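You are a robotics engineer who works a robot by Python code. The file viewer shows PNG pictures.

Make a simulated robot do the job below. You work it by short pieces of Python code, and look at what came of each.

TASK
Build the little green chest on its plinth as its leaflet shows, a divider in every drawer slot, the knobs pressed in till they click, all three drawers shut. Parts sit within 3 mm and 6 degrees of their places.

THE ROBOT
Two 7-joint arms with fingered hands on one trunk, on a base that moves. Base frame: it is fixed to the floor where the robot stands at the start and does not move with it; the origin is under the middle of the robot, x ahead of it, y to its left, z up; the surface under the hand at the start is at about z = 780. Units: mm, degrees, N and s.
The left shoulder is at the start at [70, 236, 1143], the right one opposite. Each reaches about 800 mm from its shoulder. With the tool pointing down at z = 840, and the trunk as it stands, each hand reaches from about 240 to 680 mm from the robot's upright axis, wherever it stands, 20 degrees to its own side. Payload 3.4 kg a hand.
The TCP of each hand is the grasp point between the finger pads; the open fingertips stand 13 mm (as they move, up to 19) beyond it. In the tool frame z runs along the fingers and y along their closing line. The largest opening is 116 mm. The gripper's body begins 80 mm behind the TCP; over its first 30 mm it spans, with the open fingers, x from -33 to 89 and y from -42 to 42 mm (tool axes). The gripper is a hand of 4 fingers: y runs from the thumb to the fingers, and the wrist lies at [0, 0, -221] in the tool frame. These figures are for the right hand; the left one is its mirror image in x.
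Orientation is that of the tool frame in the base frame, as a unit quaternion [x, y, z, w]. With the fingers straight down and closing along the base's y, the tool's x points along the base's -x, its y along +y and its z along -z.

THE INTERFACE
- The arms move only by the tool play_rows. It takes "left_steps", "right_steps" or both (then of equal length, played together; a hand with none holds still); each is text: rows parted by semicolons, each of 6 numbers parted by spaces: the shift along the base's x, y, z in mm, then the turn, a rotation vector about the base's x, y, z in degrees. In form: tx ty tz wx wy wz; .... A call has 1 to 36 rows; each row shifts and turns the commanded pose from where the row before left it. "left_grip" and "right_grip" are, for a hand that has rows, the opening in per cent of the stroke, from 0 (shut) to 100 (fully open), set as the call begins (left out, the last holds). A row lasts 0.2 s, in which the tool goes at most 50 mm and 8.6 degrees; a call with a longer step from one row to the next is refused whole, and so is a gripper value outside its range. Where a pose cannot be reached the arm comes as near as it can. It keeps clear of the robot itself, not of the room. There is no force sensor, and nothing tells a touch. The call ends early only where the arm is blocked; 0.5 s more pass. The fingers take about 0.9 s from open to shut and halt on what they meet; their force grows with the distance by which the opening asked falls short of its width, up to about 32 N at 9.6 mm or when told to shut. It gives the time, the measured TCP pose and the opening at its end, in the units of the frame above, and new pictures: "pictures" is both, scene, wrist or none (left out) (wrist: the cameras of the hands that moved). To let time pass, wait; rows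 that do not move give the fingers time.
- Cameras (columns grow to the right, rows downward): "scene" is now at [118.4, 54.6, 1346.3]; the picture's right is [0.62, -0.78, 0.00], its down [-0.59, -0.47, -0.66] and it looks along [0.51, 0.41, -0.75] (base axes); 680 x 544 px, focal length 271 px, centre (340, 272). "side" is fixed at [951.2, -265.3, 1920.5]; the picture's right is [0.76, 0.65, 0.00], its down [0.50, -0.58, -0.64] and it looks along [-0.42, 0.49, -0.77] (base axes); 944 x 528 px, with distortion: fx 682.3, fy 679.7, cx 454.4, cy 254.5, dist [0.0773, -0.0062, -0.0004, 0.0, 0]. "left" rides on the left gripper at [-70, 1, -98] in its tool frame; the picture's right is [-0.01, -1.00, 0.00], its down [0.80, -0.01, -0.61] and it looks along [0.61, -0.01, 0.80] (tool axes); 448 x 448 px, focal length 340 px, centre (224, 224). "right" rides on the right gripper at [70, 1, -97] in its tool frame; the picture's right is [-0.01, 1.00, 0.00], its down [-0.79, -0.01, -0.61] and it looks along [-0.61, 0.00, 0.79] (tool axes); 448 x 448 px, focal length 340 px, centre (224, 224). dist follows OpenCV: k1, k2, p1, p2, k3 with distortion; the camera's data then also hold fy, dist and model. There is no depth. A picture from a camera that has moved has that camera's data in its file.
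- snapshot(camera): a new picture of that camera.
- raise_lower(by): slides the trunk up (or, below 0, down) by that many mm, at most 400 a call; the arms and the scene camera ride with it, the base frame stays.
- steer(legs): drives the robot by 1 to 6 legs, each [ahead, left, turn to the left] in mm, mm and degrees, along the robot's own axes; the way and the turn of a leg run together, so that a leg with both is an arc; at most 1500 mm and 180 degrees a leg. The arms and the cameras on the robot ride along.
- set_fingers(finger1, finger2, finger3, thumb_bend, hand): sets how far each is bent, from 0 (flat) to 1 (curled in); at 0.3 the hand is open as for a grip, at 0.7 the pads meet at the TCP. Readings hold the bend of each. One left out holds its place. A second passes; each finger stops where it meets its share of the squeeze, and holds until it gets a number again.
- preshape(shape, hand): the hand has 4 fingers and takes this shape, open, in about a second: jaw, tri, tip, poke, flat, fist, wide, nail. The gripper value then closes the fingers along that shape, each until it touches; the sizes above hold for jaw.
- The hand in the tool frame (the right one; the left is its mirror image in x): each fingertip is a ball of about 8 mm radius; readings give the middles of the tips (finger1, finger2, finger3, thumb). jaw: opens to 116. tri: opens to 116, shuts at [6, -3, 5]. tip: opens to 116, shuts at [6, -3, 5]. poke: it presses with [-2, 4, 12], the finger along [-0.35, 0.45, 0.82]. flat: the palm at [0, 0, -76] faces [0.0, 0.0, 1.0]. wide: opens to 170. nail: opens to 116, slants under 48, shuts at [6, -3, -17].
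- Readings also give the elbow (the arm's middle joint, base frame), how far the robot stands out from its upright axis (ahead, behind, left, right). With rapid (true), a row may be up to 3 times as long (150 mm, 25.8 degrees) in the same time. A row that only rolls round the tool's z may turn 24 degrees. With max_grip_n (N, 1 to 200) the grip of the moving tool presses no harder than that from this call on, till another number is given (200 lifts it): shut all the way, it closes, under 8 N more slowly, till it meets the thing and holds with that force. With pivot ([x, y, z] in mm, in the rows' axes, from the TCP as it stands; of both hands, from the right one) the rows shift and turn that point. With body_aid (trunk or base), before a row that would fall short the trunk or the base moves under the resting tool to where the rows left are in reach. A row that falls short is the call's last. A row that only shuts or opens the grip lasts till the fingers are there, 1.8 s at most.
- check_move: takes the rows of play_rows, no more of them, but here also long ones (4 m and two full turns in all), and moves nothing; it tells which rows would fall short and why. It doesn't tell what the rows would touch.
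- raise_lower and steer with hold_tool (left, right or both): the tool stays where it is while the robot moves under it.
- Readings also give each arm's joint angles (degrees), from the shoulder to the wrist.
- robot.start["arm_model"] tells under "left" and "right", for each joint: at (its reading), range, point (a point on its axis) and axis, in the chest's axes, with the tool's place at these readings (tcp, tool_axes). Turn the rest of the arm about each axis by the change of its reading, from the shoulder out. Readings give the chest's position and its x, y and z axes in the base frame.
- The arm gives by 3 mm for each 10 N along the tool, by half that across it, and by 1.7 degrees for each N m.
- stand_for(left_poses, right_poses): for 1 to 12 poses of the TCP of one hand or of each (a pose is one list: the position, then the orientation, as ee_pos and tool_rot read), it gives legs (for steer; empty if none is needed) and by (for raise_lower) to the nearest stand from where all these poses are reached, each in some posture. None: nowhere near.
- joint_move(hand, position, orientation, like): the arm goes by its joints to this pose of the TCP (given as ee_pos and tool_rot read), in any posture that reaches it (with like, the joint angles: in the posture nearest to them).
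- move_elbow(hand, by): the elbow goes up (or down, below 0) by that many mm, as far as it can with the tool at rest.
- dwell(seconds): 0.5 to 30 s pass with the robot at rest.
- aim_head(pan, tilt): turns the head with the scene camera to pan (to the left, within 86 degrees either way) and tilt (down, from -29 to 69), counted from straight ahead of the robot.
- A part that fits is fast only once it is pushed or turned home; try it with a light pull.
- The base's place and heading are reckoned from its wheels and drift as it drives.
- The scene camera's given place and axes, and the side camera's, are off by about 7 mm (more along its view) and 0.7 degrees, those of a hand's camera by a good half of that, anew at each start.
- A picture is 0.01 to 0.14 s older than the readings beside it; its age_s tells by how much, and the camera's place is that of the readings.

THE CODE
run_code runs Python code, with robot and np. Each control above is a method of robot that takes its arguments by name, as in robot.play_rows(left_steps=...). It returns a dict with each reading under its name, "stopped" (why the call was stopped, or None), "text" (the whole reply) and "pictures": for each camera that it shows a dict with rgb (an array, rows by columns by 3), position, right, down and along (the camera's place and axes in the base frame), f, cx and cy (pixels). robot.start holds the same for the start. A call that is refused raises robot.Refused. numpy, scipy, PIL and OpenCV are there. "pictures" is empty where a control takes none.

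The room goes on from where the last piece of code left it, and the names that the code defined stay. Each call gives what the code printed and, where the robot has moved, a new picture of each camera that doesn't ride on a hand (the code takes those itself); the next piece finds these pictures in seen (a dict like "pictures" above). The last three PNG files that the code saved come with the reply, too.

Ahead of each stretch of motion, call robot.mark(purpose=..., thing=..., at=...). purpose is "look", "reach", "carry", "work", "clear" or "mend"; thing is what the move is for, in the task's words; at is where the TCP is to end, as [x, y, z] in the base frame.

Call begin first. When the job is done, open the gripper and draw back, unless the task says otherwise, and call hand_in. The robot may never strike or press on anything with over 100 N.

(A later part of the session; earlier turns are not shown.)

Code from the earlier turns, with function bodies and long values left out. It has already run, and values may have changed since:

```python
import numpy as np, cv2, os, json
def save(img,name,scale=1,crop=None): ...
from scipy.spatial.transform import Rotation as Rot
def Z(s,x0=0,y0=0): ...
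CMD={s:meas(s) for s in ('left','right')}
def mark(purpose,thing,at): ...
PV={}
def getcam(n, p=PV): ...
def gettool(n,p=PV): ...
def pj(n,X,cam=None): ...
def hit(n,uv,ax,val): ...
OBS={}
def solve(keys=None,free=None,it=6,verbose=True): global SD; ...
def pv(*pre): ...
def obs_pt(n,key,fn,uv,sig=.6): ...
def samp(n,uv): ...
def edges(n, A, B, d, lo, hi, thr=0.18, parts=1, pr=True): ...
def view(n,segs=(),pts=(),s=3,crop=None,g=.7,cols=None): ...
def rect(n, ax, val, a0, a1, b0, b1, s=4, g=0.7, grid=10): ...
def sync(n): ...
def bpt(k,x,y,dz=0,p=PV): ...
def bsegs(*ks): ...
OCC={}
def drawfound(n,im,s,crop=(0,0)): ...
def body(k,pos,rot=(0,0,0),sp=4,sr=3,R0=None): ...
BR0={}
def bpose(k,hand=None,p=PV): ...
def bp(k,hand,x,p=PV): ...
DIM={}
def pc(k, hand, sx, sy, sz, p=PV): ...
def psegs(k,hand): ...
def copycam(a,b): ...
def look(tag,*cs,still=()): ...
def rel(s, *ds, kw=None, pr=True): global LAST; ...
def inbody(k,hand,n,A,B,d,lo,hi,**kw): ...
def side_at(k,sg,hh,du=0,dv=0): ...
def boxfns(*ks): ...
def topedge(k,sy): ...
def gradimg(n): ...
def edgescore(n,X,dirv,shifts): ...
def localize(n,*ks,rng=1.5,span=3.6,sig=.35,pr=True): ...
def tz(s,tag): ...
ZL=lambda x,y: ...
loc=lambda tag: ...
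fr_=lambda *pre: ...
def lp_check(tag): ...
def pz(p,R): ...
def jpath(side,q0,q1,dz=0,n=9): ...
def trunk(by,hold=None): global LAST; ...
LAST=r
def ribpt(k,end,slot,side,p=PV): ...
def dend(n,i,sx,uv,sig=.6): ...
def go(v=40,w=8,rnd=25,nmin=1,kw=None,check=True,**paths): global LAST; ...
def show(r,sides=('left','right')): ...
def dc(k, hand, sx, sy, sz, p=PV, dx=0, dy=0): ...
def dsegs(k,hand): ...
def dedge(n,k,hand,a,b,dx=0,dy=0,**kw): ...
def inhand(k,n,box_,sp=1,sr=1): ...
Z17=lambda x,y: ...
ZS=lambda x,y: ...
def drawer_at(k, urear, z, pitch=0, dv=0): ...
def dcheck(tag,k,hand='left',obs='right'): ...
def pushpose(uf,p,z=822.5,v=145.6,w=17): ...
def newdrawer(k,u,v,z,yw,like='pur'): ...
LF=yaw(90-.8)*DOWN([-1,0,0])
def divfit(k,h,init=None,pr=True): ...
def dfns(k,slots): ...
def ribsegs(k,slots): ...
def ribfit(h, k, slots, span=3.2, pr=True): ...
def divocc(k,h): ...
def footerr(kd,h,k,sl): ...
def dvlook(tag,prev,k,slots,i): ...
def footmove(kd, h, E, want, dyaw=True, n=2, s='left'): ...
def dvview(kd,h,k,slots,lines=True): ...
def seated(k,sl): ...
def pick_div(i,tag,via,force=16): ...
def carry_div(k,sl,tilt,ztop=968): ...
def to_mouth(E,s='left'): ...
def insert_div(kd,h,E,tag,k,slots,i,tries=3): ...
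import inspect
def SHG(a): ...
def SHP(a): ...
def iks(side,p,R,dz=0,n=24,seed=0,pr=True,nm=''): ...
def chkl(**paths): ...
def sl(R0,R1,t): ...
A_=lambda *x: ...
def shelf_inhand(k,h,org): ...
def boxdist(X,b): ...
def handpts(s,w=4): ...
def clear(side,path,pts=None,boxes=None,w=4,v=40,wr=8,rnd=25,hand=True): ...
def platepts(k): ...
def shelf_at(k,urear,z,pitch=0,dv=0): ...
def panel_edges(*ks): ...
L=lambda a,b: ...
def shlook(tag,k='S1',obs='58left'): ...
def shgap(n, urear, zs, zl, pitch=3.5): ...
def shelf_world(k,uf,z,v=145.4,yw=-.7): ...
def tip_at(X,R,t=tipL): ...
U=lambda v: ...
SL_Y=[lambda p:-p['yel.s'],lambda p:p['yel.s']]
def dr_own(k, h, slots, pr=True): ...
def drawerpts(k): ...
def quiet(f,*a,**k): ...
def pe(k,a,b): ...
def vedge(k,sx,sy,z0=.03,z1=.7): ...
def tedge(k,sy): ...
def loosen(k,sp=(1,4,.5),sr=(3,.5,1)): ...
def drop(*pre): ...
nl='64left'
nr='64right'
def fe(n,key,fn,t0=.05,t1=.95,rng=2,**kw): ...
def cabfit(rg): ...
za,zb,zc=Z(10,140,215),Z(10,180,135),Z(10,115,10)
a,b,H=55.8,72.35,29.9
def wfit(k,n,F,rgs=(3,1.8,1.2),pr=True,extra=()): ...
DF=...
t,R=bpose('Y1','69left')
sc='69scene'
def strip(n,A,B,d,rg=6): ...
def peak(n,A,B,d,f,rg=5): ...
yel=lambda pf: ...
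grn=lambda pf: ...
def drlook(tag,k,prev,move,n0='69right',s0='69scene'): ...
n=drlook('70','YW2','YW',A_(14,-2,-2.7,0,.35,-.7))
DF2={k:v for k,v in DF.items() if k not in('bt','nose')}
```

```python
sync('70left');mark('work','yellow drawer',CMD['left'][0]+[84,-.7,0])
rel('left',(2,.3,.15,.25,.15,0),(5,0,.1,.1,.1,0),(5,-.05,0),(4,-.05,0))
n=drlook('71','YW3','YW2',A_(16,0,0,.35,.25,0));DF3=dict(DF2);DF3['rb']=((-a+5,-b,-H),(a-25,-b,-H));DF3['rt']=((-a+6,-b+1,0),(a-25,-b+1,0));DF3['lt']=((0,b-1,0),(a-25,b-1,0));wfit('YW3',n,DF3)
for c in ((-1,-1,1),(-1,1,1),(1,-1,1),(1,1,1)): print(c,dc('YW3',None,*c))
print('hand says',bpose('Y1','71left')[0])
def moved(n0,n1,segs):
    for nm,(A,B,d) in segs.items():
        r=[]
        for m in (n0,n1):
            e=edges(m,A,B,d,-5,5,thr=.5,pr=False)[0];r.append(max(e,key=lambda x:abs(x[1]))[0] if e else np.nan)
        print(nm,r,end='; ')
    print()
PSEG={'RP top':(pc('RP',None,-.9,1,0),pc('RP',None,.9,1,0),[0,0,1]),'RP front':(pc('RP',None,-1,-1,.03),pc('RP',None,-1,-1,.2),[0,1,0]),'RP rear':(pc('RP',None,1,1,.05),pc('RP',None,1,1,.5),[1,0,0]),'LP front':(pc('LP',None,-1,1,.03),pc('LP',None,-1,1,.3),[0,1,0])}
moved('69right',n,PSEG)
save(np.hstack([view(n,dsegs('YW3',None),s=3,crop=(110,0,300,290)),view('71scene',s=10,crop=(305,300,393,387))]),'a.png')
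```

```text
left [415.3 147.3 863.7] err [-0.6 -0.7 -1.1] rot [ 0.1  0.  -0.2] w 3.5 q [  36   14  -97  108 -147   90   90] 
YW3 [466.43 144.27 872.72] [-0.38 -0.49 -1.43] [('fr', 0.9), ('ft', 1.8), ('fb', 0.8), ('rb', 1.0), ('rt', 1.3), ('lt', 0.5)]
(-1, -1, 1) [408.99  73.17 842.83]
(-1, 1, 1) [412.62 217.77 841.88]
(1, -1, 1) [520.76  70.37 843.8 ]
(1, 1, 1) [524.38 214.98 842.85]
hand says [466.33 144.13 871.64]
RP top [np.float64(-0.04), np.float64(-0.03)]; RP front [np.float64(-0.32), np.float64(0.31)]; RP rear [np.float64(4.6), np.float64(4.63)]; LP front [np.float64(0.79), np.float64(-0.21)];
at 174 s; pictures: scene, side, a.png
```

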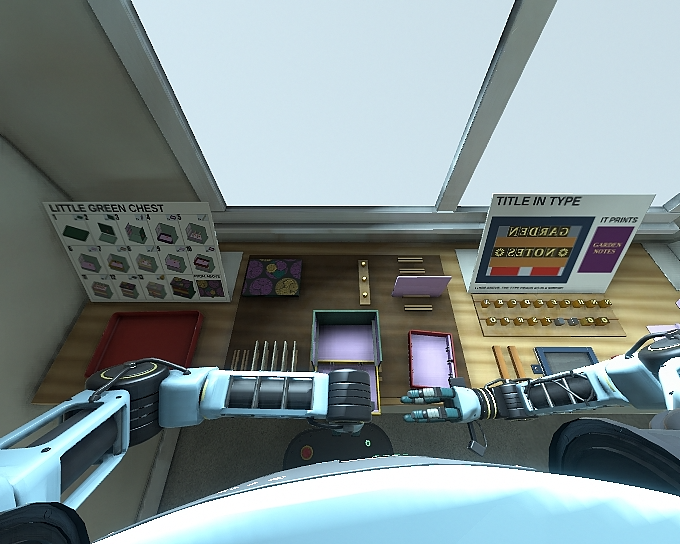

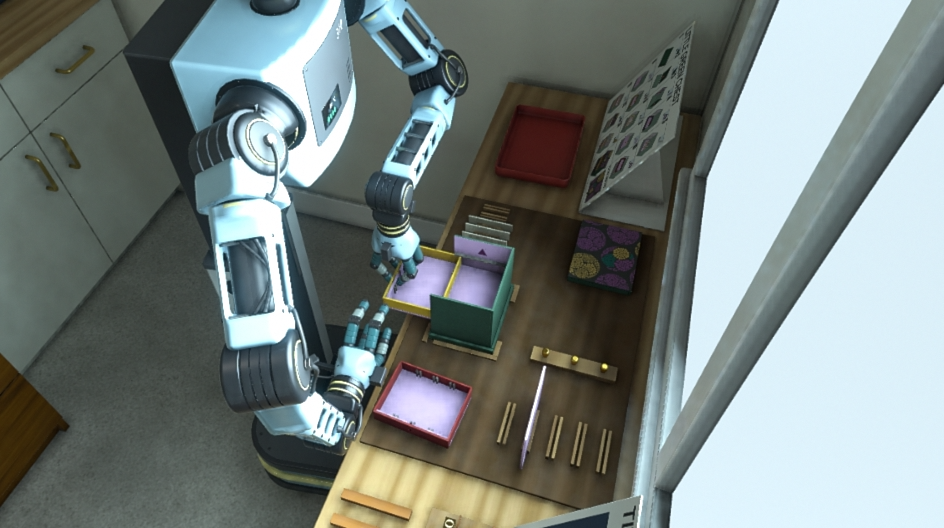

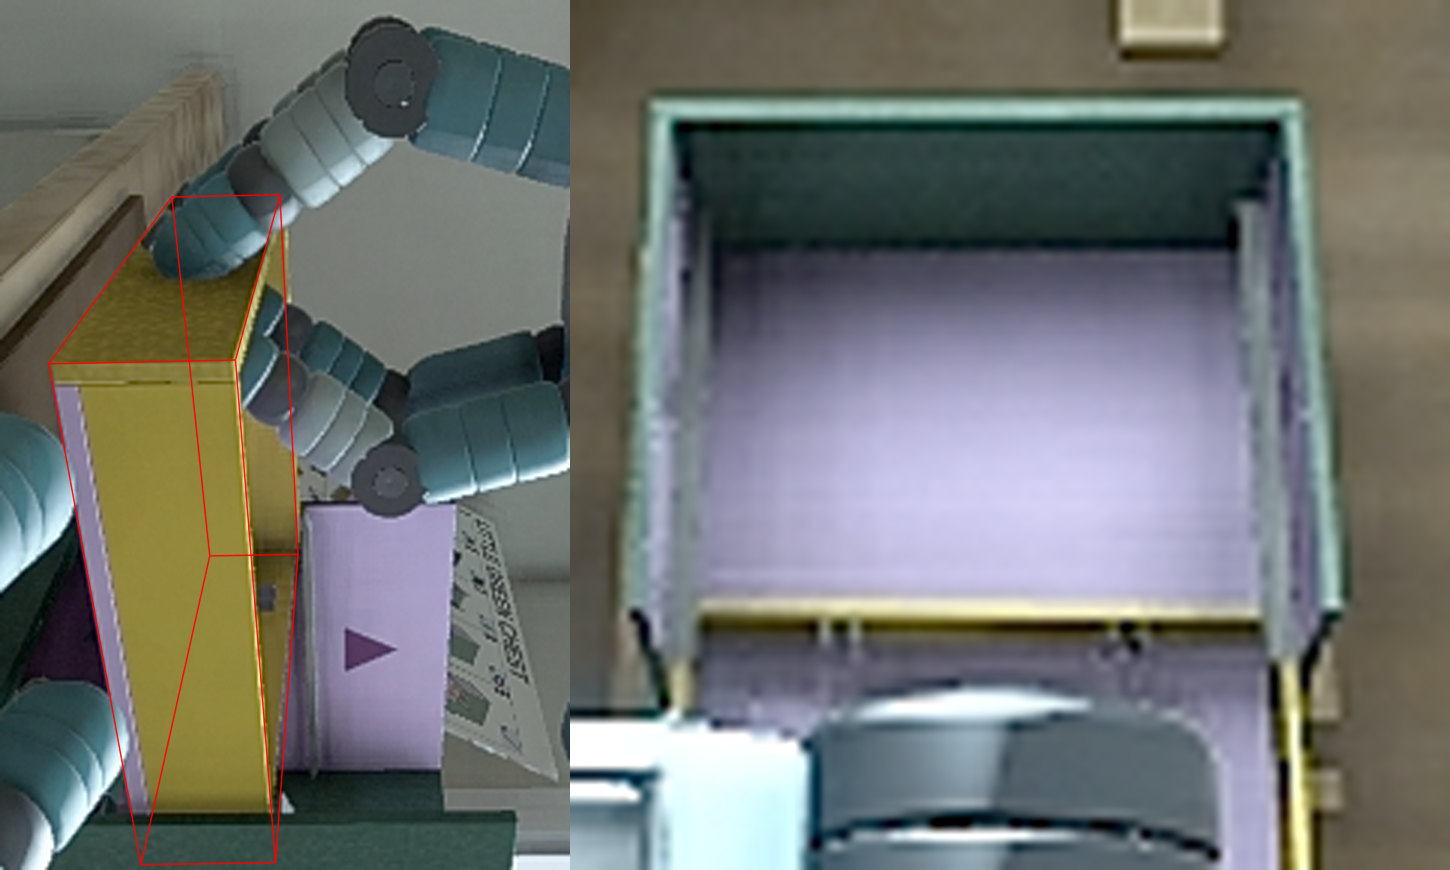

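```python
rel('left',(4,-.05,.3,.1,.15,.2),(10,-.15,.3,.1,.15,.2),(12,-.15,0),(12,-.15,0),(7,-.1,0))
n=drlook('72','YW4','YW3',A_(45,0,.3,.2,.3,.4));DF4={k:DF[k] for k in('fr','ft','fb')};DF4['rb']=((-a+5,-b,-H),(-15,-b,-H));DF4['rt']=((-a+6,-b+1,0),(-15,-b+1,0));DF4['lt']=((-a+30,b-1,0),(25,b-1,0));wfit('YW4',n,DF4)
for c in ((-1,-1,1),(-1,1,1),(1,-1,1),(1,1,1)): print(c,dc('YW4',None,*c))
print('hand says',bpose('Y1','72left')[0],np.degrees(Rot.from_matrix(bpose('Y1','72left')[1]).as_rotvec()))
moved('69right',n,PSEG)
save(np.hstack([view(n,dsegs('YW4',None),s=2.3,crop=(110,0,300,390)),view('72left',s=2)]),'a.png')
```

```text
left [458.8 147.7 862.9] err [-2.1  0.4 -2.5] rot [-0.1  0.  -0.2] w 4.0 q [  38   13  -94  103 -143   88   84] 
YW4 [510.42 144.24 873.58] [-0.2  -0.98 -1.33] [('fr', 0.8), ('ft', 0.9), ('fb', 0.9), ('rb', 0.3), ('rt', 1.7)]
(-1, -1, 1) [453.36  73.12 842.98]
(-1, 1, 1) [456.73 217.73 842.51]
(1, -1, 1) [565.12  70.52 844.89]
(1, 1, 1) [568.49 215.14 844.43]
hand says [510.98 144.93 870.63] [ 0.33  0.72 -1.03]
RP top [np.float64(-0.04), np.float64(-0.14)]; RP front [np.float64(-0.32), np.float64(0.46)]; RP rear [np.float64(4.6), np.float64(4.51)]; LP front [np.float64(0.79), np.float64(1.07)]; 
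Traceback (most recent call last):
  File "code147", line 6, in <module>
    save(np.hstack([view(n,dsegs('YW4',None),s=2.3,crop=(110,0,300,390)),view('72left',s=2)]),'a.png')
         ~~~~~~~~~^^^^^^^^^^^^^^^^^^^^^^^^^^^^^^^^^^^^^^^^^^^^^^^^^^^^^^^^^^^^^^^^^^^^^^^^^^^
ValueError: all the input array dimensions except for the concatenation axis must match exactly, but along dimension 0, the array at index 0 has size 897 and the array at index 1 has size 896
at 176 s; pictures: scene, side
```

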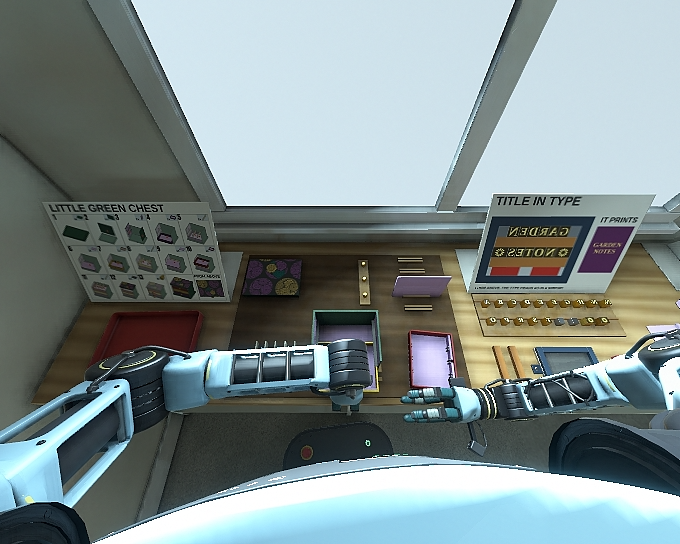

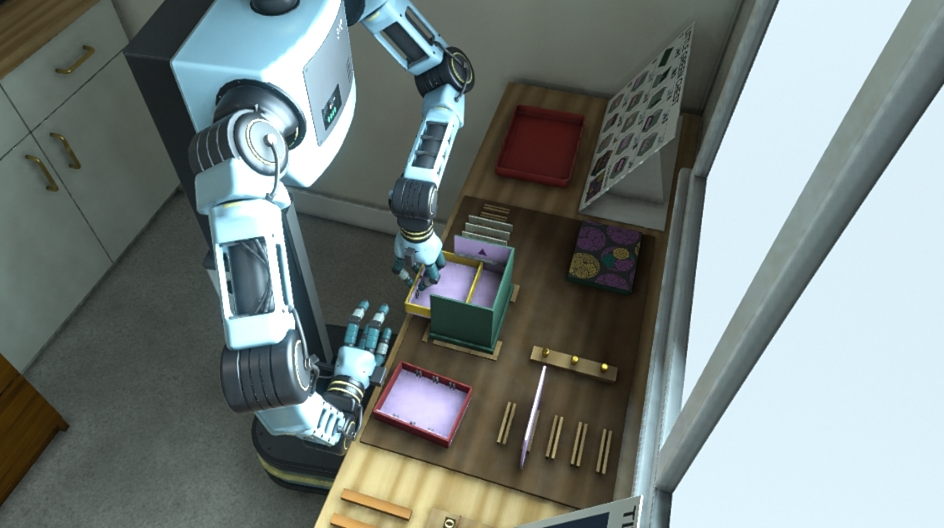

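```python
def hs(*ims):
    Hh=max(i.shape[0] for i in ims);return np.hstack([np.pad(i,((0,Hh-i.shape[0]),(0,0),(0,0))) for i in ims])
save(hs(view(n,dsegs('YW4',None),s=4,crop=(130,130,300,354)),view('72left',s=2)),'a.png')
for m in ('68left','70left','71left','72left'):
    t,R=bpose('Y1',m)
    out=[]
    for A,Bp,d in (([-a+12,-b+3.25,-24.15],[-a+30,-b+3.25,-24.15],[0,0,1]),([-a+6,-b+1,0],[-a+18,-b+1,0],[0,0,1]),([-a+30,-b+1,0],[-a+45,-b+1,0],[0,0,1]),([-a,30,0],[-a,60,0],[1,0,0]),([-a,-30,0],[-a,-60,0],[1,0,0])):
        e=edges(m,t+R@np.array(A),t+R@np.array(Bp),R@np.array(d),-3,3,thr=.5,pr=False)[0];out.append([(float(x),y) for x,y in e])
    print(m,out)
```

```text
68left [[(-1.3, -7.6)], [(-1.18, 12.8), (1.12, -14.3)], [(-1.08, 11.5), (1.2, -14.2)], [(-0.8, 25.0)], [(0.02, 20.9)]]
70left [[(-1.58, -10.6)], [(-1.46, 14.5), (0.77, -9.9)], [(-1.35, 14.3), (0.96, -13.9)], [(-0.52, 18.2)], [(0.35, 10.3)]]
71left [[(-1.38, -9.7)], [(-1.29, 15.0), (0.93, -11.7)], [(-1.13, 14.5), (1.22, -18.0)], [(-0.37, 18.1)], [(0.2, 11.5)]]
72left [[(-1.02, -10.9)], [(-1.2, 14.2), (1.11, -16.6)], [(-0.67, 12.5), (1.43, -9.5)], [(-0.31, 17.5)], [(-0.41, -5.7), (0.17, 9.8)]]
at 176 s; pictures: a.png
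```

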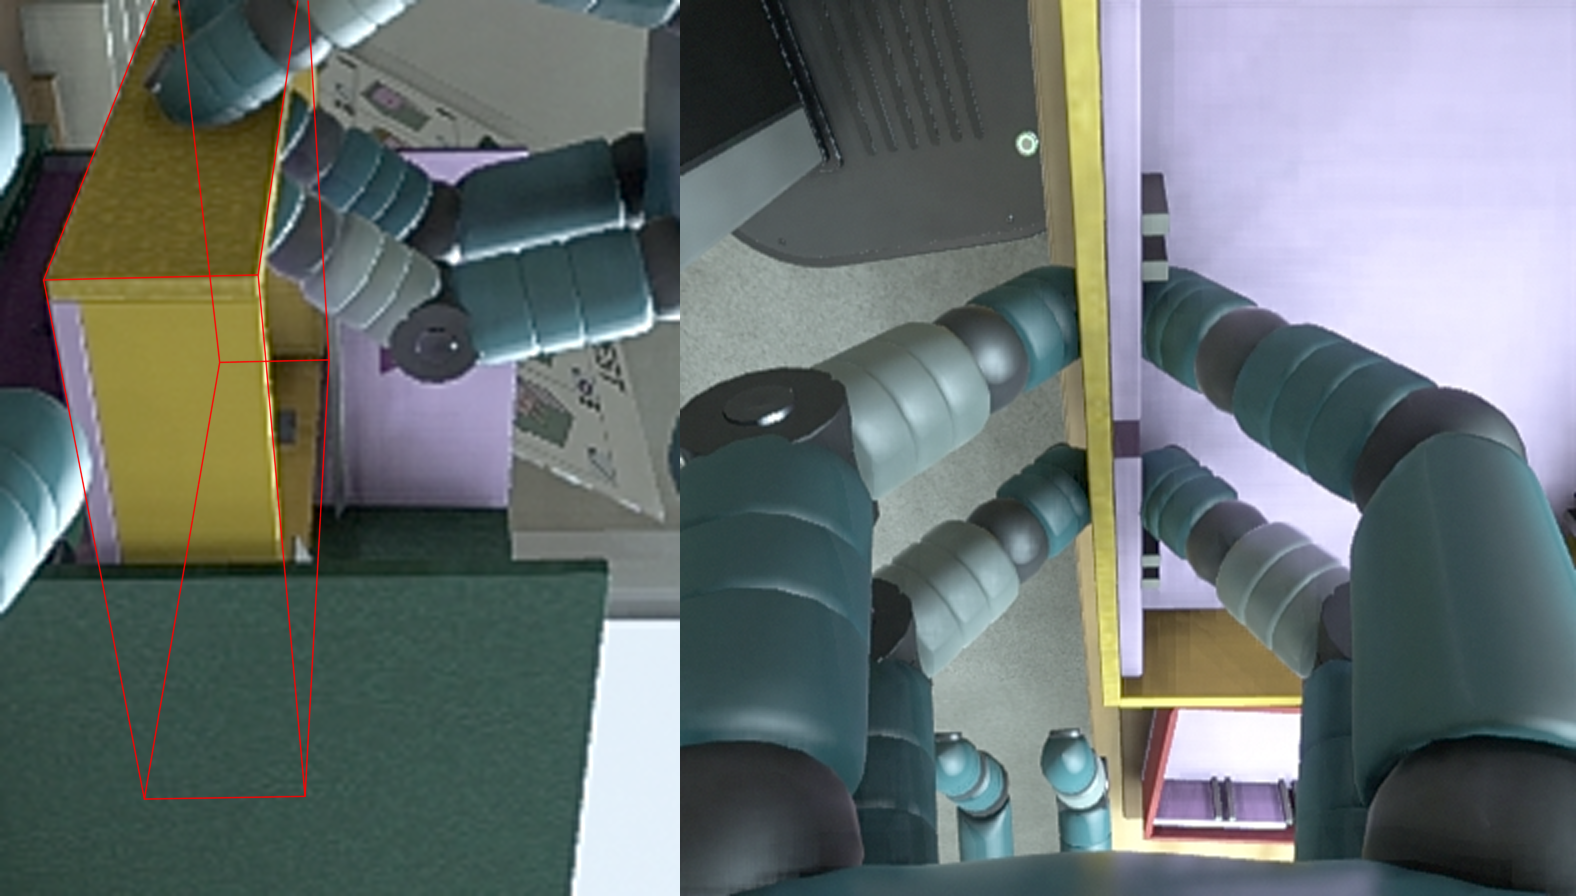

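```python
rel('left',(5,-.06,.5),(12,-.15,.3),(12,-.15,0),(12,-.15,0),(6,-.08,0))
look('73','left','right','scene',still={'right':'69right','scene':'69scene'});n='73right';hd='73left';OCC[n]=[];OCC[hd]=[]
t,R=bpose('YW4');body('YW5',t+[47,-.6,-.3],[-.1,-.2,-.9],sp=(1.5,.7,1),sr=(.5,.3,.5))
DF5={'fr':DF['fr'],'ft':((-a,-b,0),(-a,-30,0)),'fb':((-a,-b+20,-H),(-a,b,-H)),'fl':((-a,b,-3),(-a,b,-H+2))};wfit('YW5',n,DF5)
for c in ((-1,-1,1),(-1,1,1)): print(c,dc('YW5',None,*c))
print('hand says',dc('Y1',hd,-1,0,1),np.degrees(Rot.from_matrix(bpose('Y1',hd)[1]).as_rotvec()))
moved('69right',n,PSEG)
save(hs(view(n,dsegs('YW5',None),s=4,crop=(110,130,300,354)),view(hd,psegs('RP',None)+bsegs('flo','out'),s=2)),'a.png')
```

```text
left [506.9 143.2 865.7] err [-1.1 -3.6 -0.5] rot [ 0.2  0.2 -0.1] w 3.4 q [  42   10  -90   95 -139   86   78] 
YW5 [557.76 143.01 872.65] [-1.04 -0.22  0.  ] [('fr', 1.2), ('ft', 2.4), ('fb', 3.6), ('fl', 1.0)]
(-1, -1, 1) [501.97  70.14 843.86]
(-1, 1, 1) [501.97 214.78 841.24]
hand says [501.17 141.76 844.24] [ 0.39  0.94 -1.05]
RP top [np.float64(-0.04), np.float64(0.37)]; RP front [np.float64(-0.32), np.float64(-1.42)]; RP rear [np.float64(4.6), np.float64(4.59)]; LP front [np.float64(0.79), np.float64(-4.65)];
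at 177 s; pictures: scene, side, a.png
```

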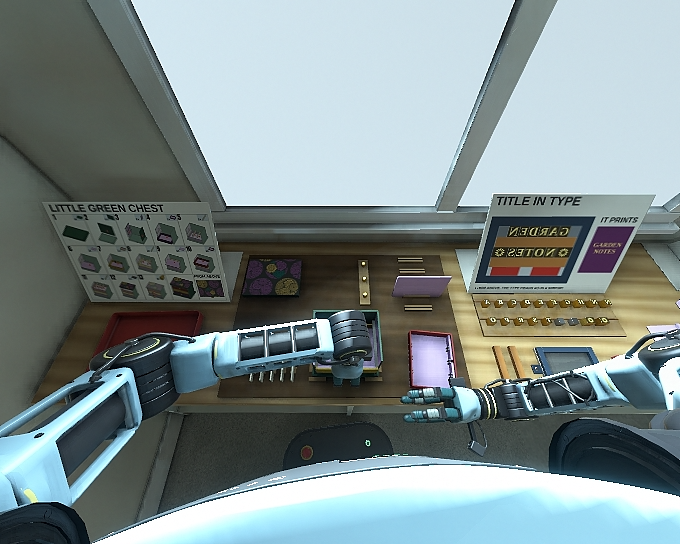

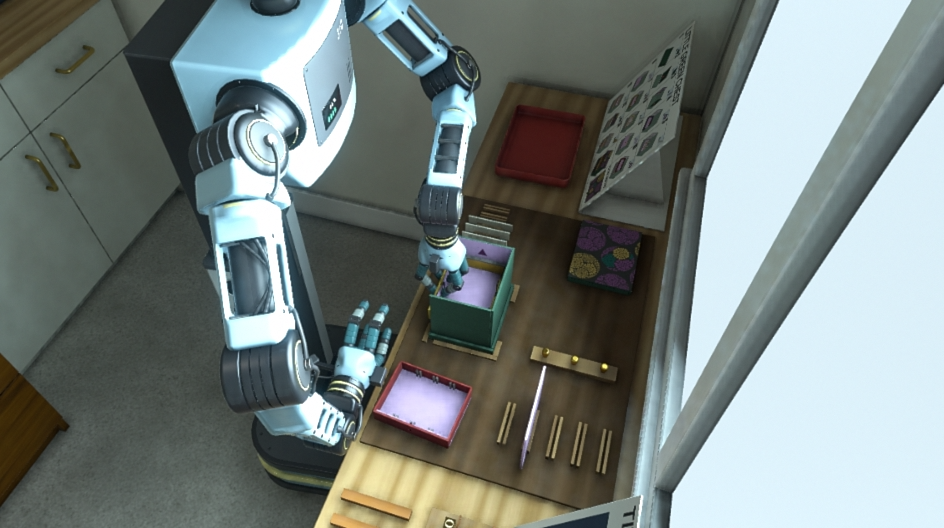

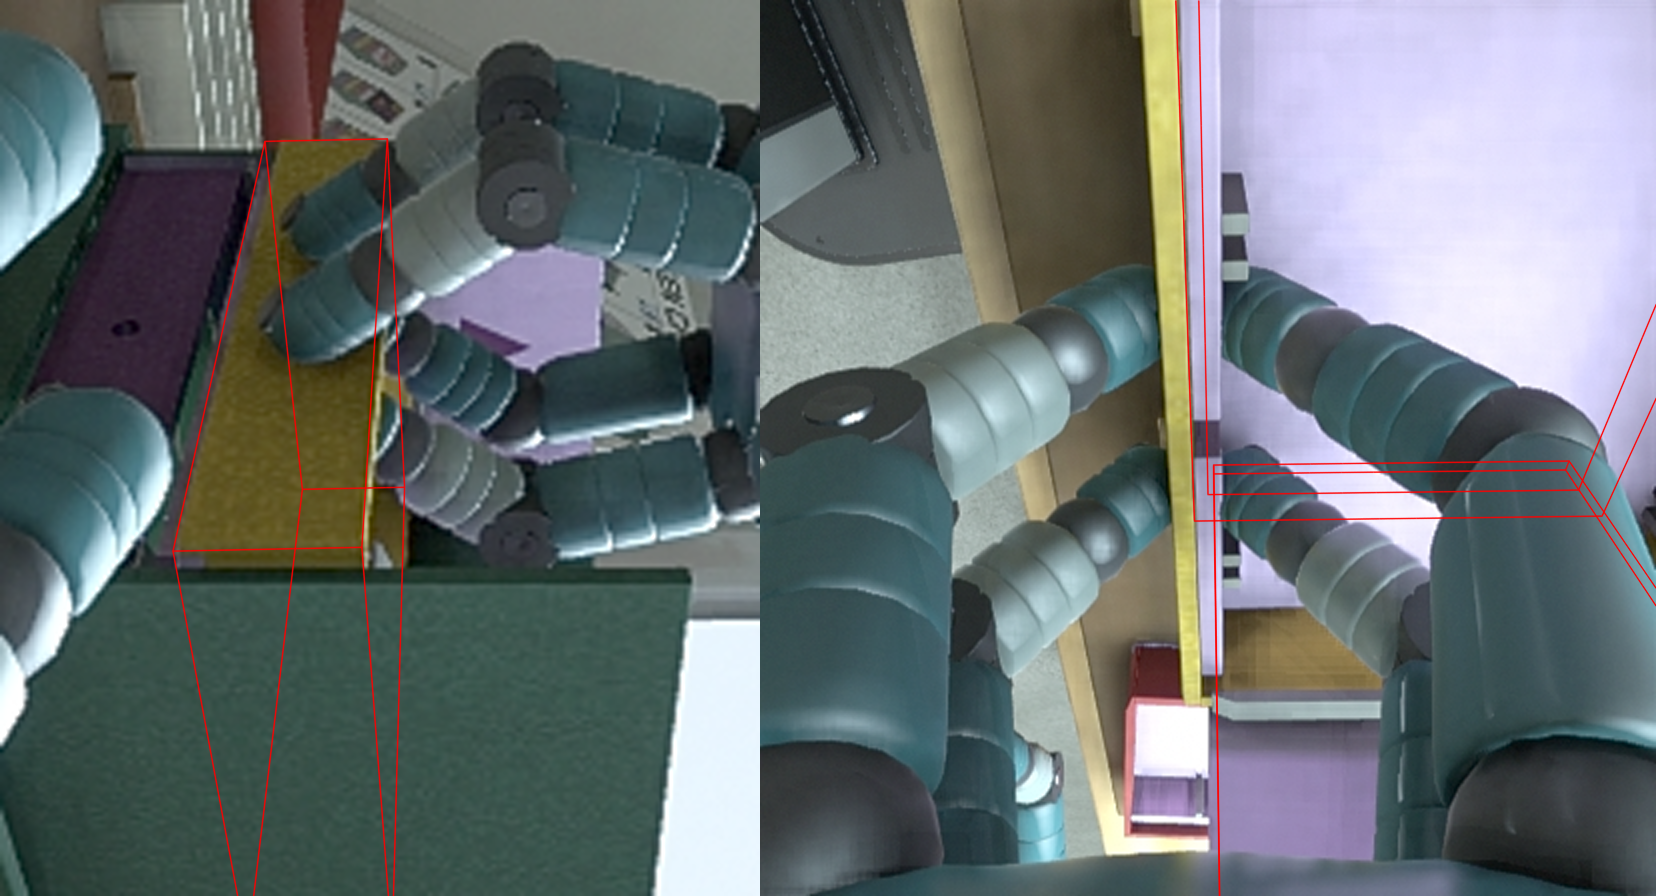

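```python
rel('left',(3,.3,-.5),(3.8,.3,-.5),(1.8,0,-.3))
look('74','left','right',still={'right':'69right'});n='74right';hd='74left';OCC[n]=[];OCC[hd]=[]
print('hand says',dc('Y1',hd,-1,0,1))
save(hs(view(n,s=4,crop=(110,130,300,354)),view(hd,s=7,crop=(180,320,300,448))),'a.png')
```

```text
left [514.6 145.8 864.3] err [-1.9 -1.5 -0.6] rot [ 0.1  0.1 -0.3] w 3.8 q [  42   10  -90   94 -138   86   77] 
hand says [509.08 144.07 842.47]
at 178 s; pictures: scene, side, a.png
```

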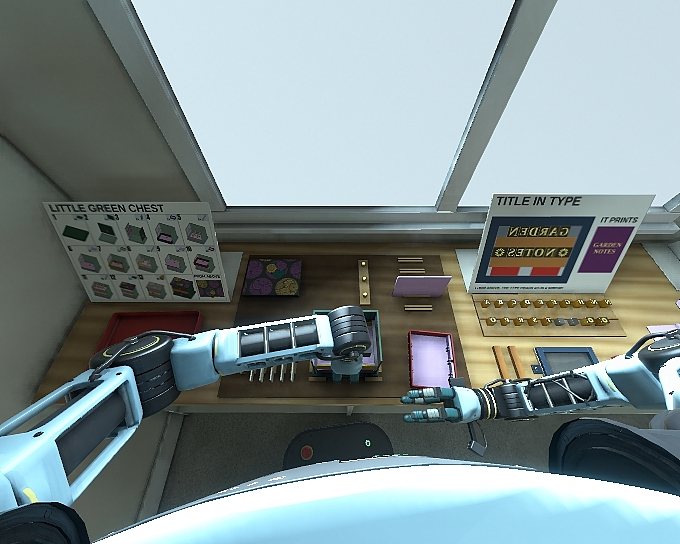

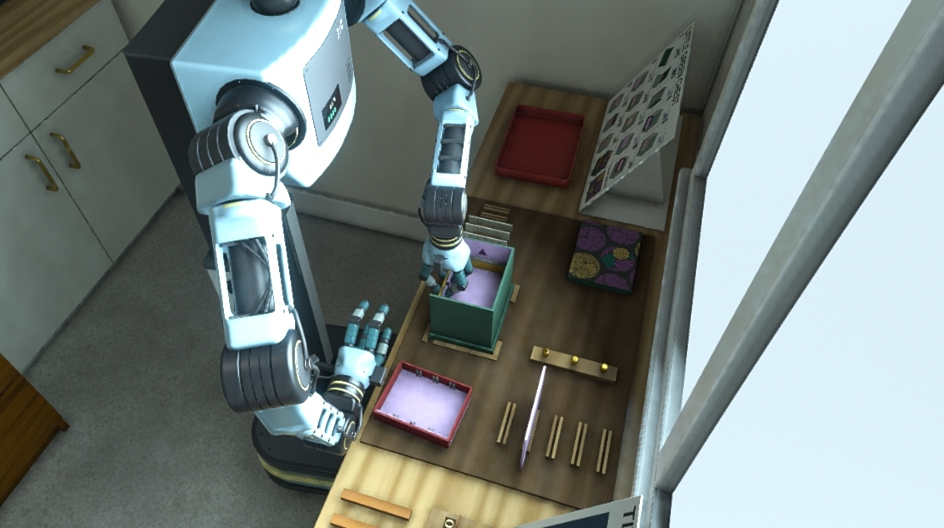

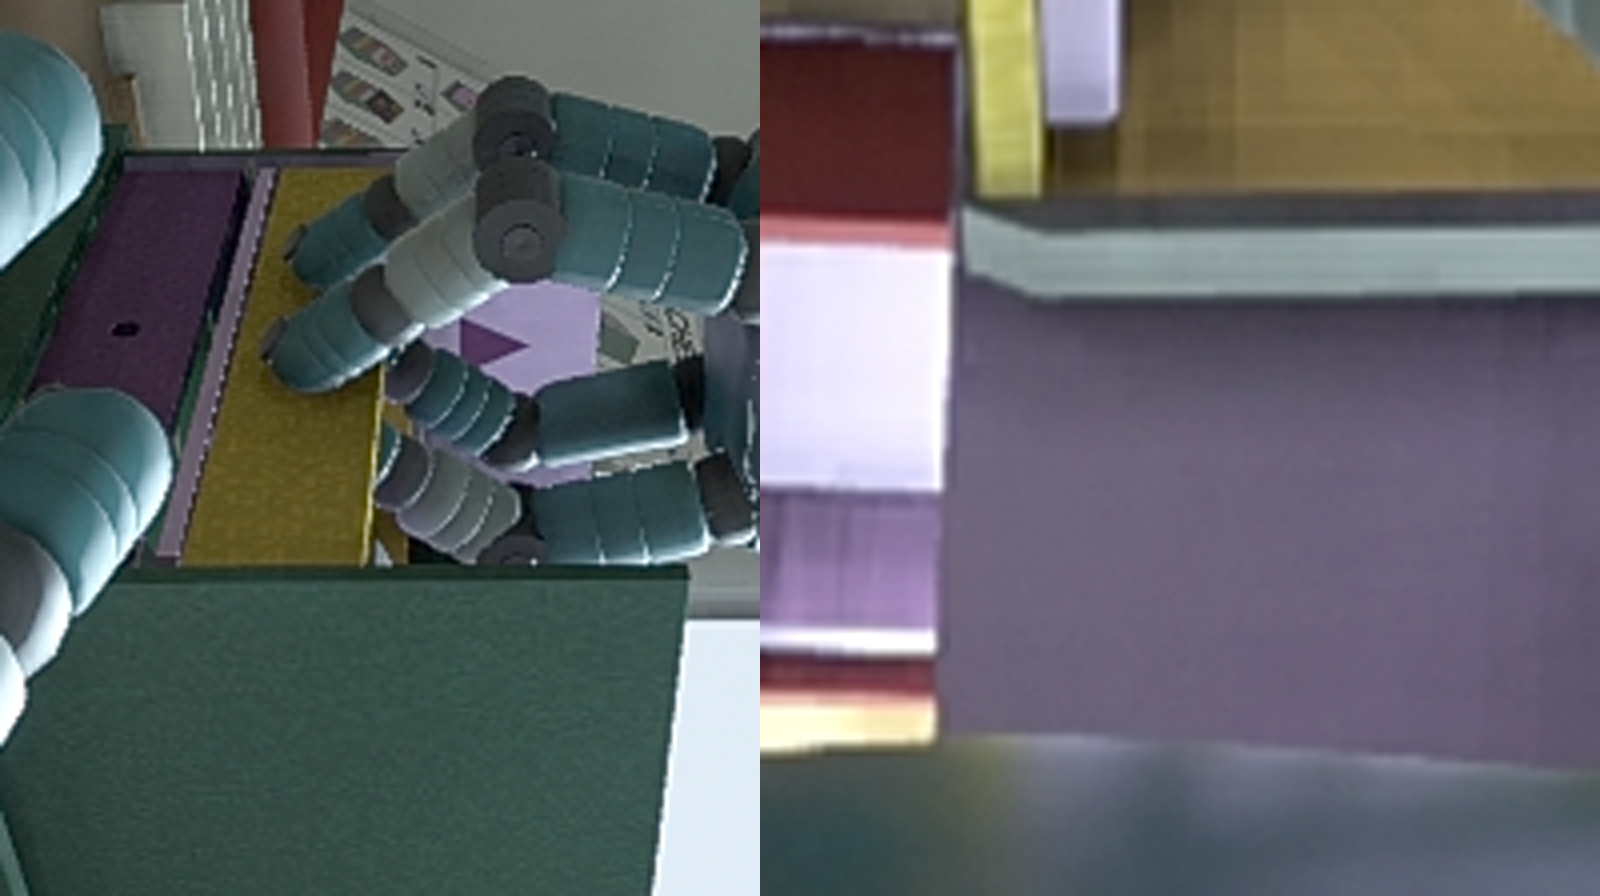

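```python
out=[]
for m,hd_ in (('71right','71left'),('72right','72left')):
    p,R=gettool(hd_)
    for dv in(-19,19)[:1]:
        im=rect(m,'v',p[1]+dv,p[0]-65,p[0]+65,p[2]-15,p[2]+75,s=7);out.append(im);print(p,getcam(m)[0])
save(hs(*out),'a.png');print(LAST['left_fingertips'])
for k_ in [k for k in BR0 if k.startswith('dv')]: print(k_,bpose(k_)[0],np.array([PV[f'{k_}.r{i}'] for i in range(3)]))
```

```text
[415.89 147.47 863.74] [353.39 -87.69 891.18]
[460.47 147.88 862.98] [353.39 -87.69 891.18]
[[-18.8, 9.8, 3.8], [18.7, 9.4, 3.8], [19.5, -7.6, 4.4], [-19.0, -8.4, 3.8]]
dv43 [0.57 0.49 1.26] [ 1.34  0.53 -0.15]
dv44 [0.65 0.51 1.01] [ 1.79  0.11 -0.16]
dv45 [0.81 0.46 1.57] [ 1.94  0.55 -0.28]
dv47g [ 0.1   0.65 -3.05] [ 3.27 -0.33 -0.31]
dv48 [ 0.34  0.52 -3.  ] [ 2.15 -0.33 -0.28]
dv49 [ 0.23  0.38 -2.86] [ 1.92 -0.31  0.13]
dv50a [ 0.23  0.37 -2.81] [ 2.   -0.23  0.09]
dv50b [ 0.23  0.39 -2.87] [ 1.95 -0.28  0.12]
dv50c [ 0.24  0.37 -2.78] [ 1.84 -0.21  0.09]
dv51 [ 0.33  0.28 -3.47] [ 1.69 -0.53 -0.1 ]
dv52 [ 0.05  0.2  -3.45] [ 0.93 -0.41 -0.05]
at 178 s; pictures: a.png
```

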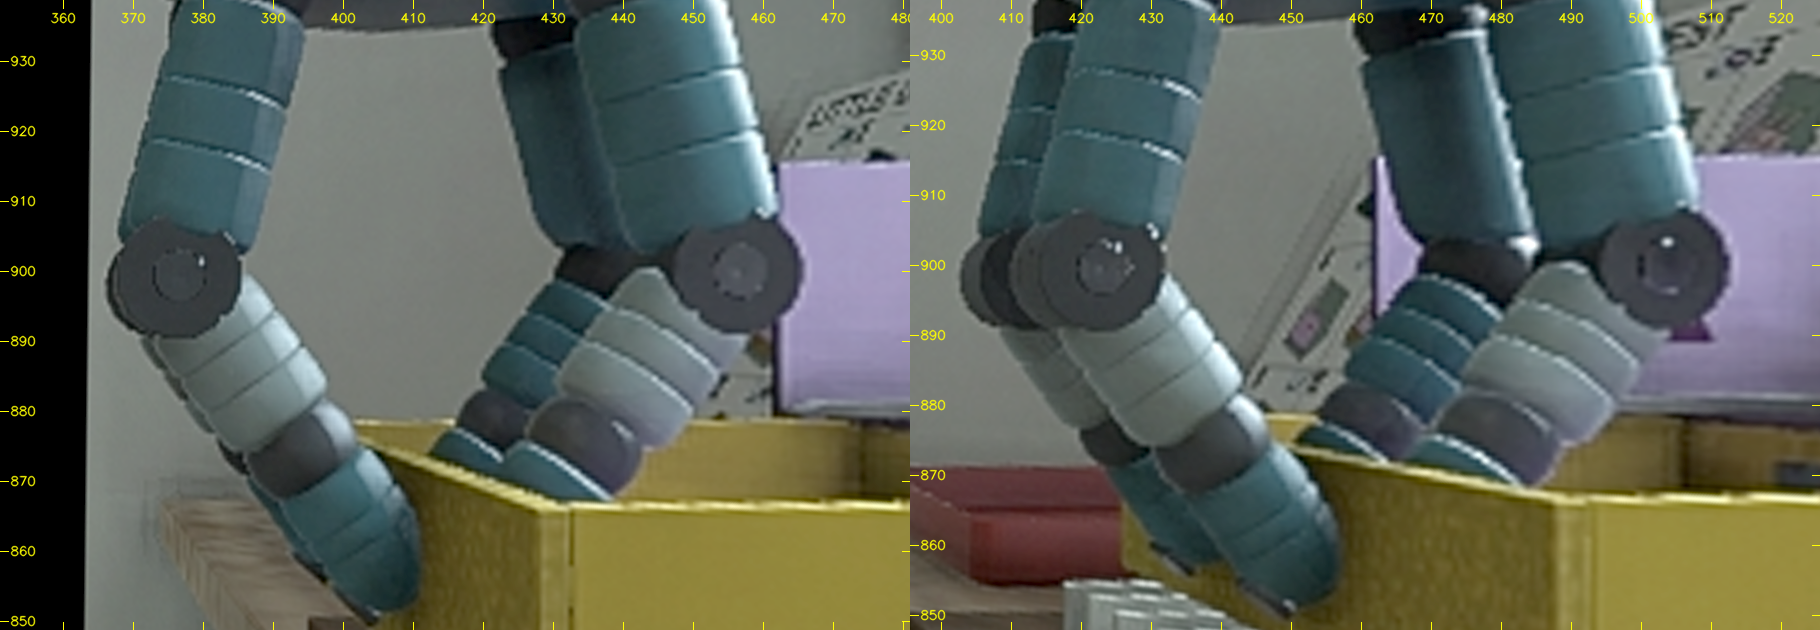

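```python
sync('74left');p0,R0=CMD['left']
mark('clear','yellow drawer',p0+[0,0,24])
rel('left',(0,0,0),(0,0,0),(0,0,8),(0,0,16),kw=dict(left_grip=15))
newdrawer('Y2',565.2,144.3,872.5,-.9)
via=[(A_(520,150,958),sl(R0,LF,.15)),(A_(535,285,958),sl(R0,LF,.75))]
G=bpt('d3',0,0,-1.0);pth=via+[(G+[0,0,70],LF),(G+[0,0,24],LF)]
clear('left',pth,boxes={'LP':(507,624,218,223,790,926),'RP':(507,624,68,74,790,926),'BK':(623,628,68,222,790,926)},w=8,rnd=30)
kd=pick_div(3,'75',via)
save(hs(view('75left',bsegs('d3','d4'),s=2),view('75gleft',psegs(kd,'75gleft'),s=2)),'a.png')
```

```text
left [516.5 145.2 886.5] err [ 1.6 -0.5 -1.5] rot [-0.2 -0.1  0.1] w 17.6 q [  43   10  -88   97 -137   89   78] 
15 rows {'LP': [(20, 7.4)], 'RP': [(41, 0.0)]}
left [544.3 385.9 833.3] err [ 1.   1.5 -0.7] rot [ 0.4 -0.3 -0. ] w 7.6 q [  24   46  -64  105 -138   76  137] 
to go [ -1.63  -1.14 -22.74] 11 [ 0.45 -0.62 -0.57]
left [541.6 384.5 811.1] err [-1.7  0.2  1.1] rot [ 0.1 -0.  -0.1] w 7.6 q [  23   44  -65  101 -140   74  136] 
left [541.5 384.2 810.7] err [-1.7 -0.1  0.7] rot [ 0.1 -0.  -0.1] w 1.5 q [  23   44  -65  101 -140   74  136] 
[[-20.1, 7.2, 3.4], [18.6, 5.6, 4.0], [18.4, -7.6, 4.0], [-19.1, -6.3, 3.1]]
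in grip [-1.72  0.3  -3.02]
at 187 s; pictures: scene, side, a.png
```

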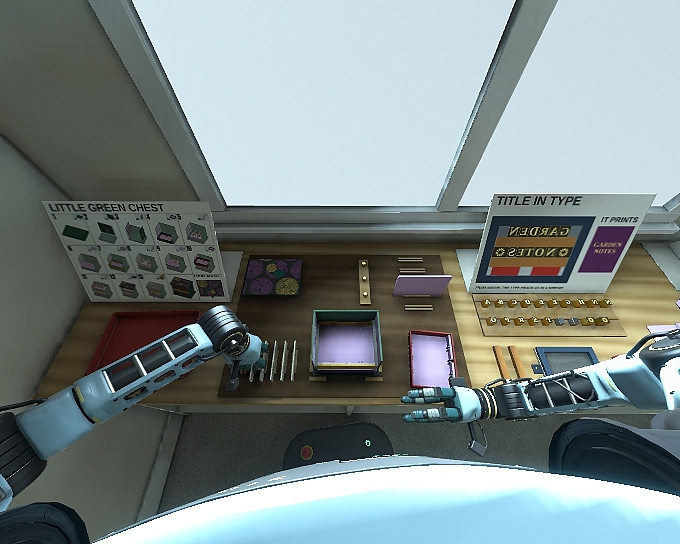

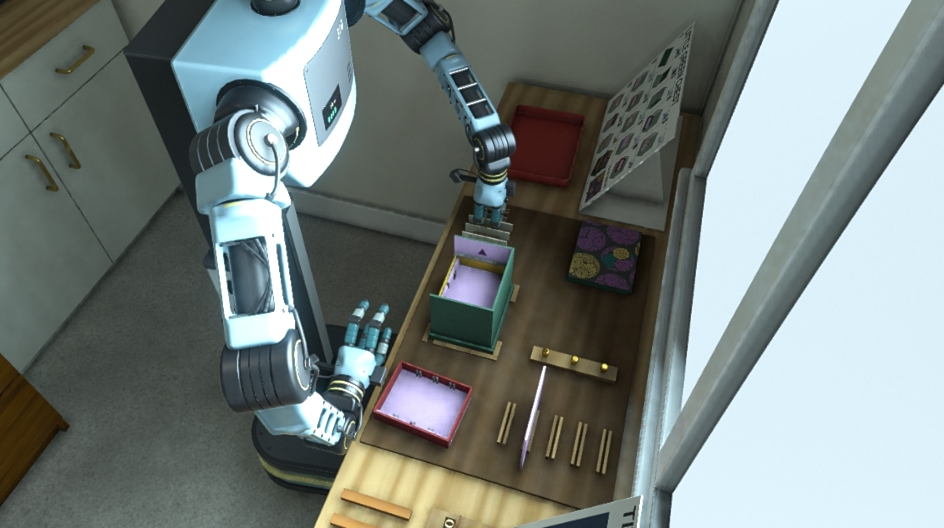

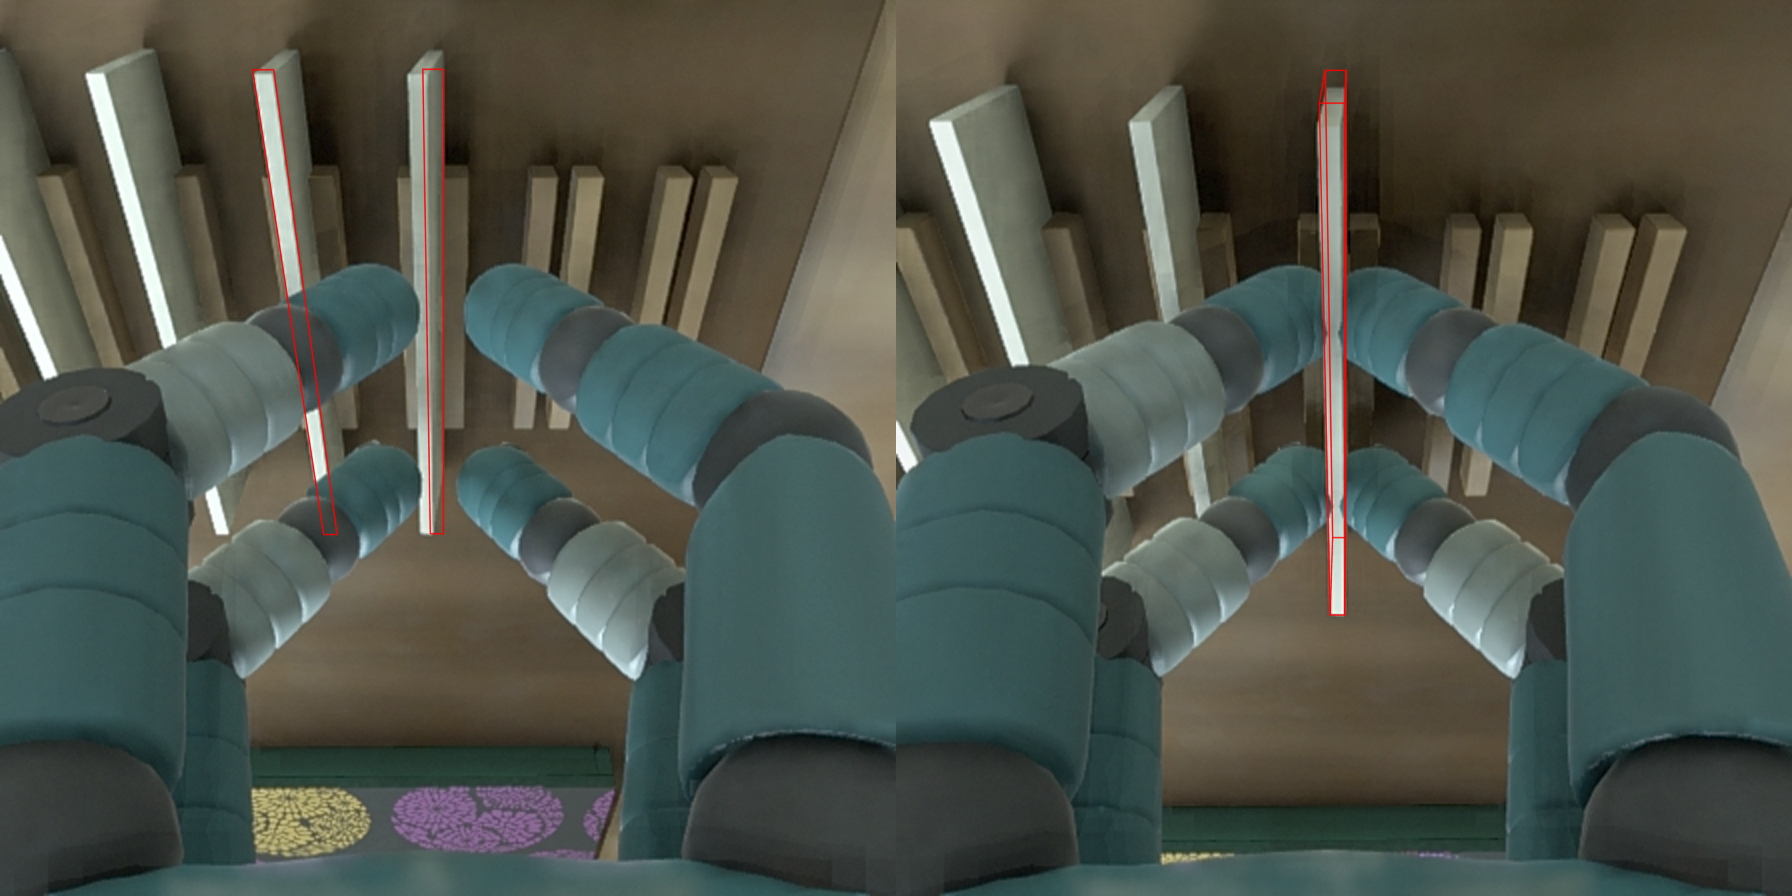

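```python
def divinit(k,pos,rot=(1.8,0,-.2)): DIM[k]='DV';body(k,pos,rot)
print(bpose('dv45')[1].round(2))
drop('dv75g(');divinit('dv0',[1.7,.4,0]);divfit('dv75g','75gleft','dv0')
h='75gleft';save(hs(view(h,psegs('dv75g',h),s=8,crop=(190,25,250,85),g=.6),view(h,s=8,crop=(190,25,250,85),g=.6),view(h,psegs('dv75g',h),s=8,crop=(190,260,250,320),g=.6)),'a.png')
```

```text
[[ 1.    0.01  0.01]
 [-0.    1.   -0.03]
 [-0.01  0.03  1.  ]]
dv75g pos [ 1.16  0.52 -1.5 ] rot [ 2.29 -1.25 -0.46] [('ca', 0.3), ('cb', 0.0), ('t-1a', 0.9), ('t-1b', 0.1), ('t1a', 0.7), ('t1b', 0.4), ('rear', 0.3), ('ftop', 1.2), ('fbot', 0.5), ('fs-1', 0.4), ('fs1', 0.4)]
at 187 s; pictures: a.png
```

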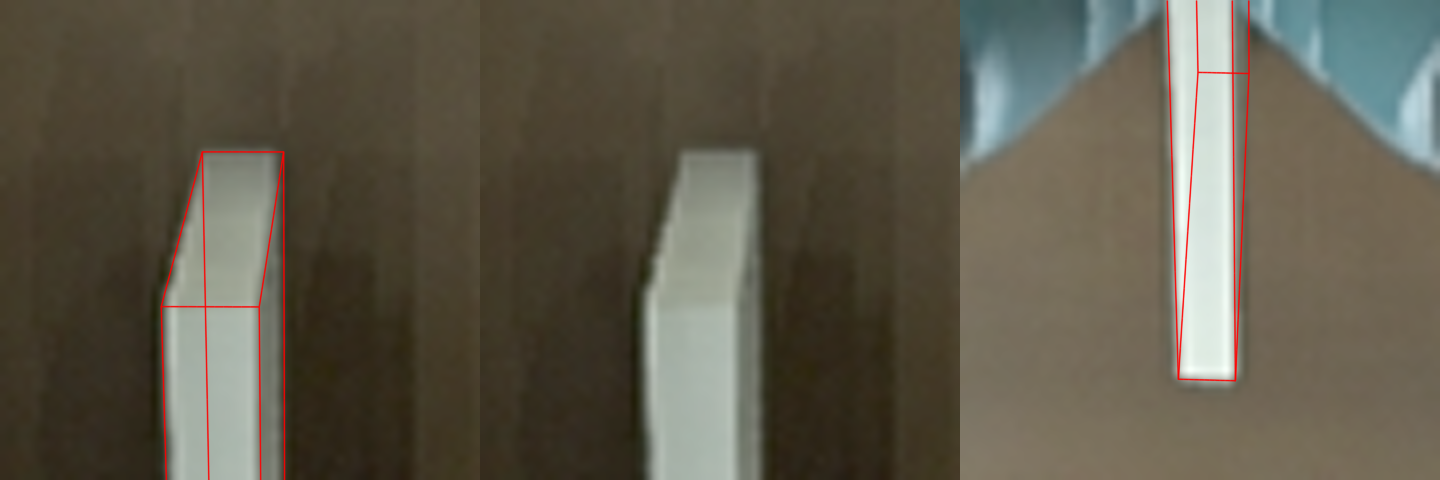

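```python
src=inspect.getsource(divfit).replace("else: body(k,bpose(init)[0],[PV[f'{init}.r{i}'] for i in range(3)],sp=(1,1,1.5),sr=(4,.7,1))","else: body(k,bpose(init)[0],[PV[f'{init}.r{i}']*(i!=1) for i in range(3)],sp=(1,1,1.5),sr=(4,.3,1))")
exec(src);drop('dv75g(');divfit('dv75g',h,'dv75g')
sync(h);carry_div('Y2',SL_Y[0],-9)
kd,h,E=dvlook('76','dv75g','Y2',SL_Y,0)
save(hs(view(h,ribsegs('Y2',SL_Y)+psegs(kd,h)+psegs('RP',None),s=2),view(h,s=2)),'a.png');save(dvview(kd,h,'Y2',SL_Y),'b.png')
```

```text
dv75g pos [ 1.23  0.52 -1.18] rot [ 2.35 -0.9  -0.47] [('ca', 0.3), ('cb', 0.1), ('t-1a', 0.7), ('t-1b', 0.1), ('t1a', 0.7), ('t1b', 0.4), ('rear', 0.4), ('ftop', 2.1), ('fbot', 1.4), ('fs-1', 0.3), ('fs1', 0.3)]
left [542.5 383.6 824.9] err [ 0.7 -0.4 -0.3] rot [ 0.1 -0.1 -0.1] w 1.6 q [  24   45  -64  103 -139   75  137] 
left [564.3 110.6 900.7] err [-1.3 -3.1 -0.4] rot [-0.2  0.1 -0.1] w 1.3 q [  36    5  -72   89 -141   87  154] 
Y2 [565.4  144.69  -0.88 872.05] 7 edges rms 0.53
foot front [-2.13 -2.79 13.75] rear [-2.14 -2.33 12.45] lean 7.2 slip z -1.0
at 191 s; pictures: scene, side, a.png, b.png
```

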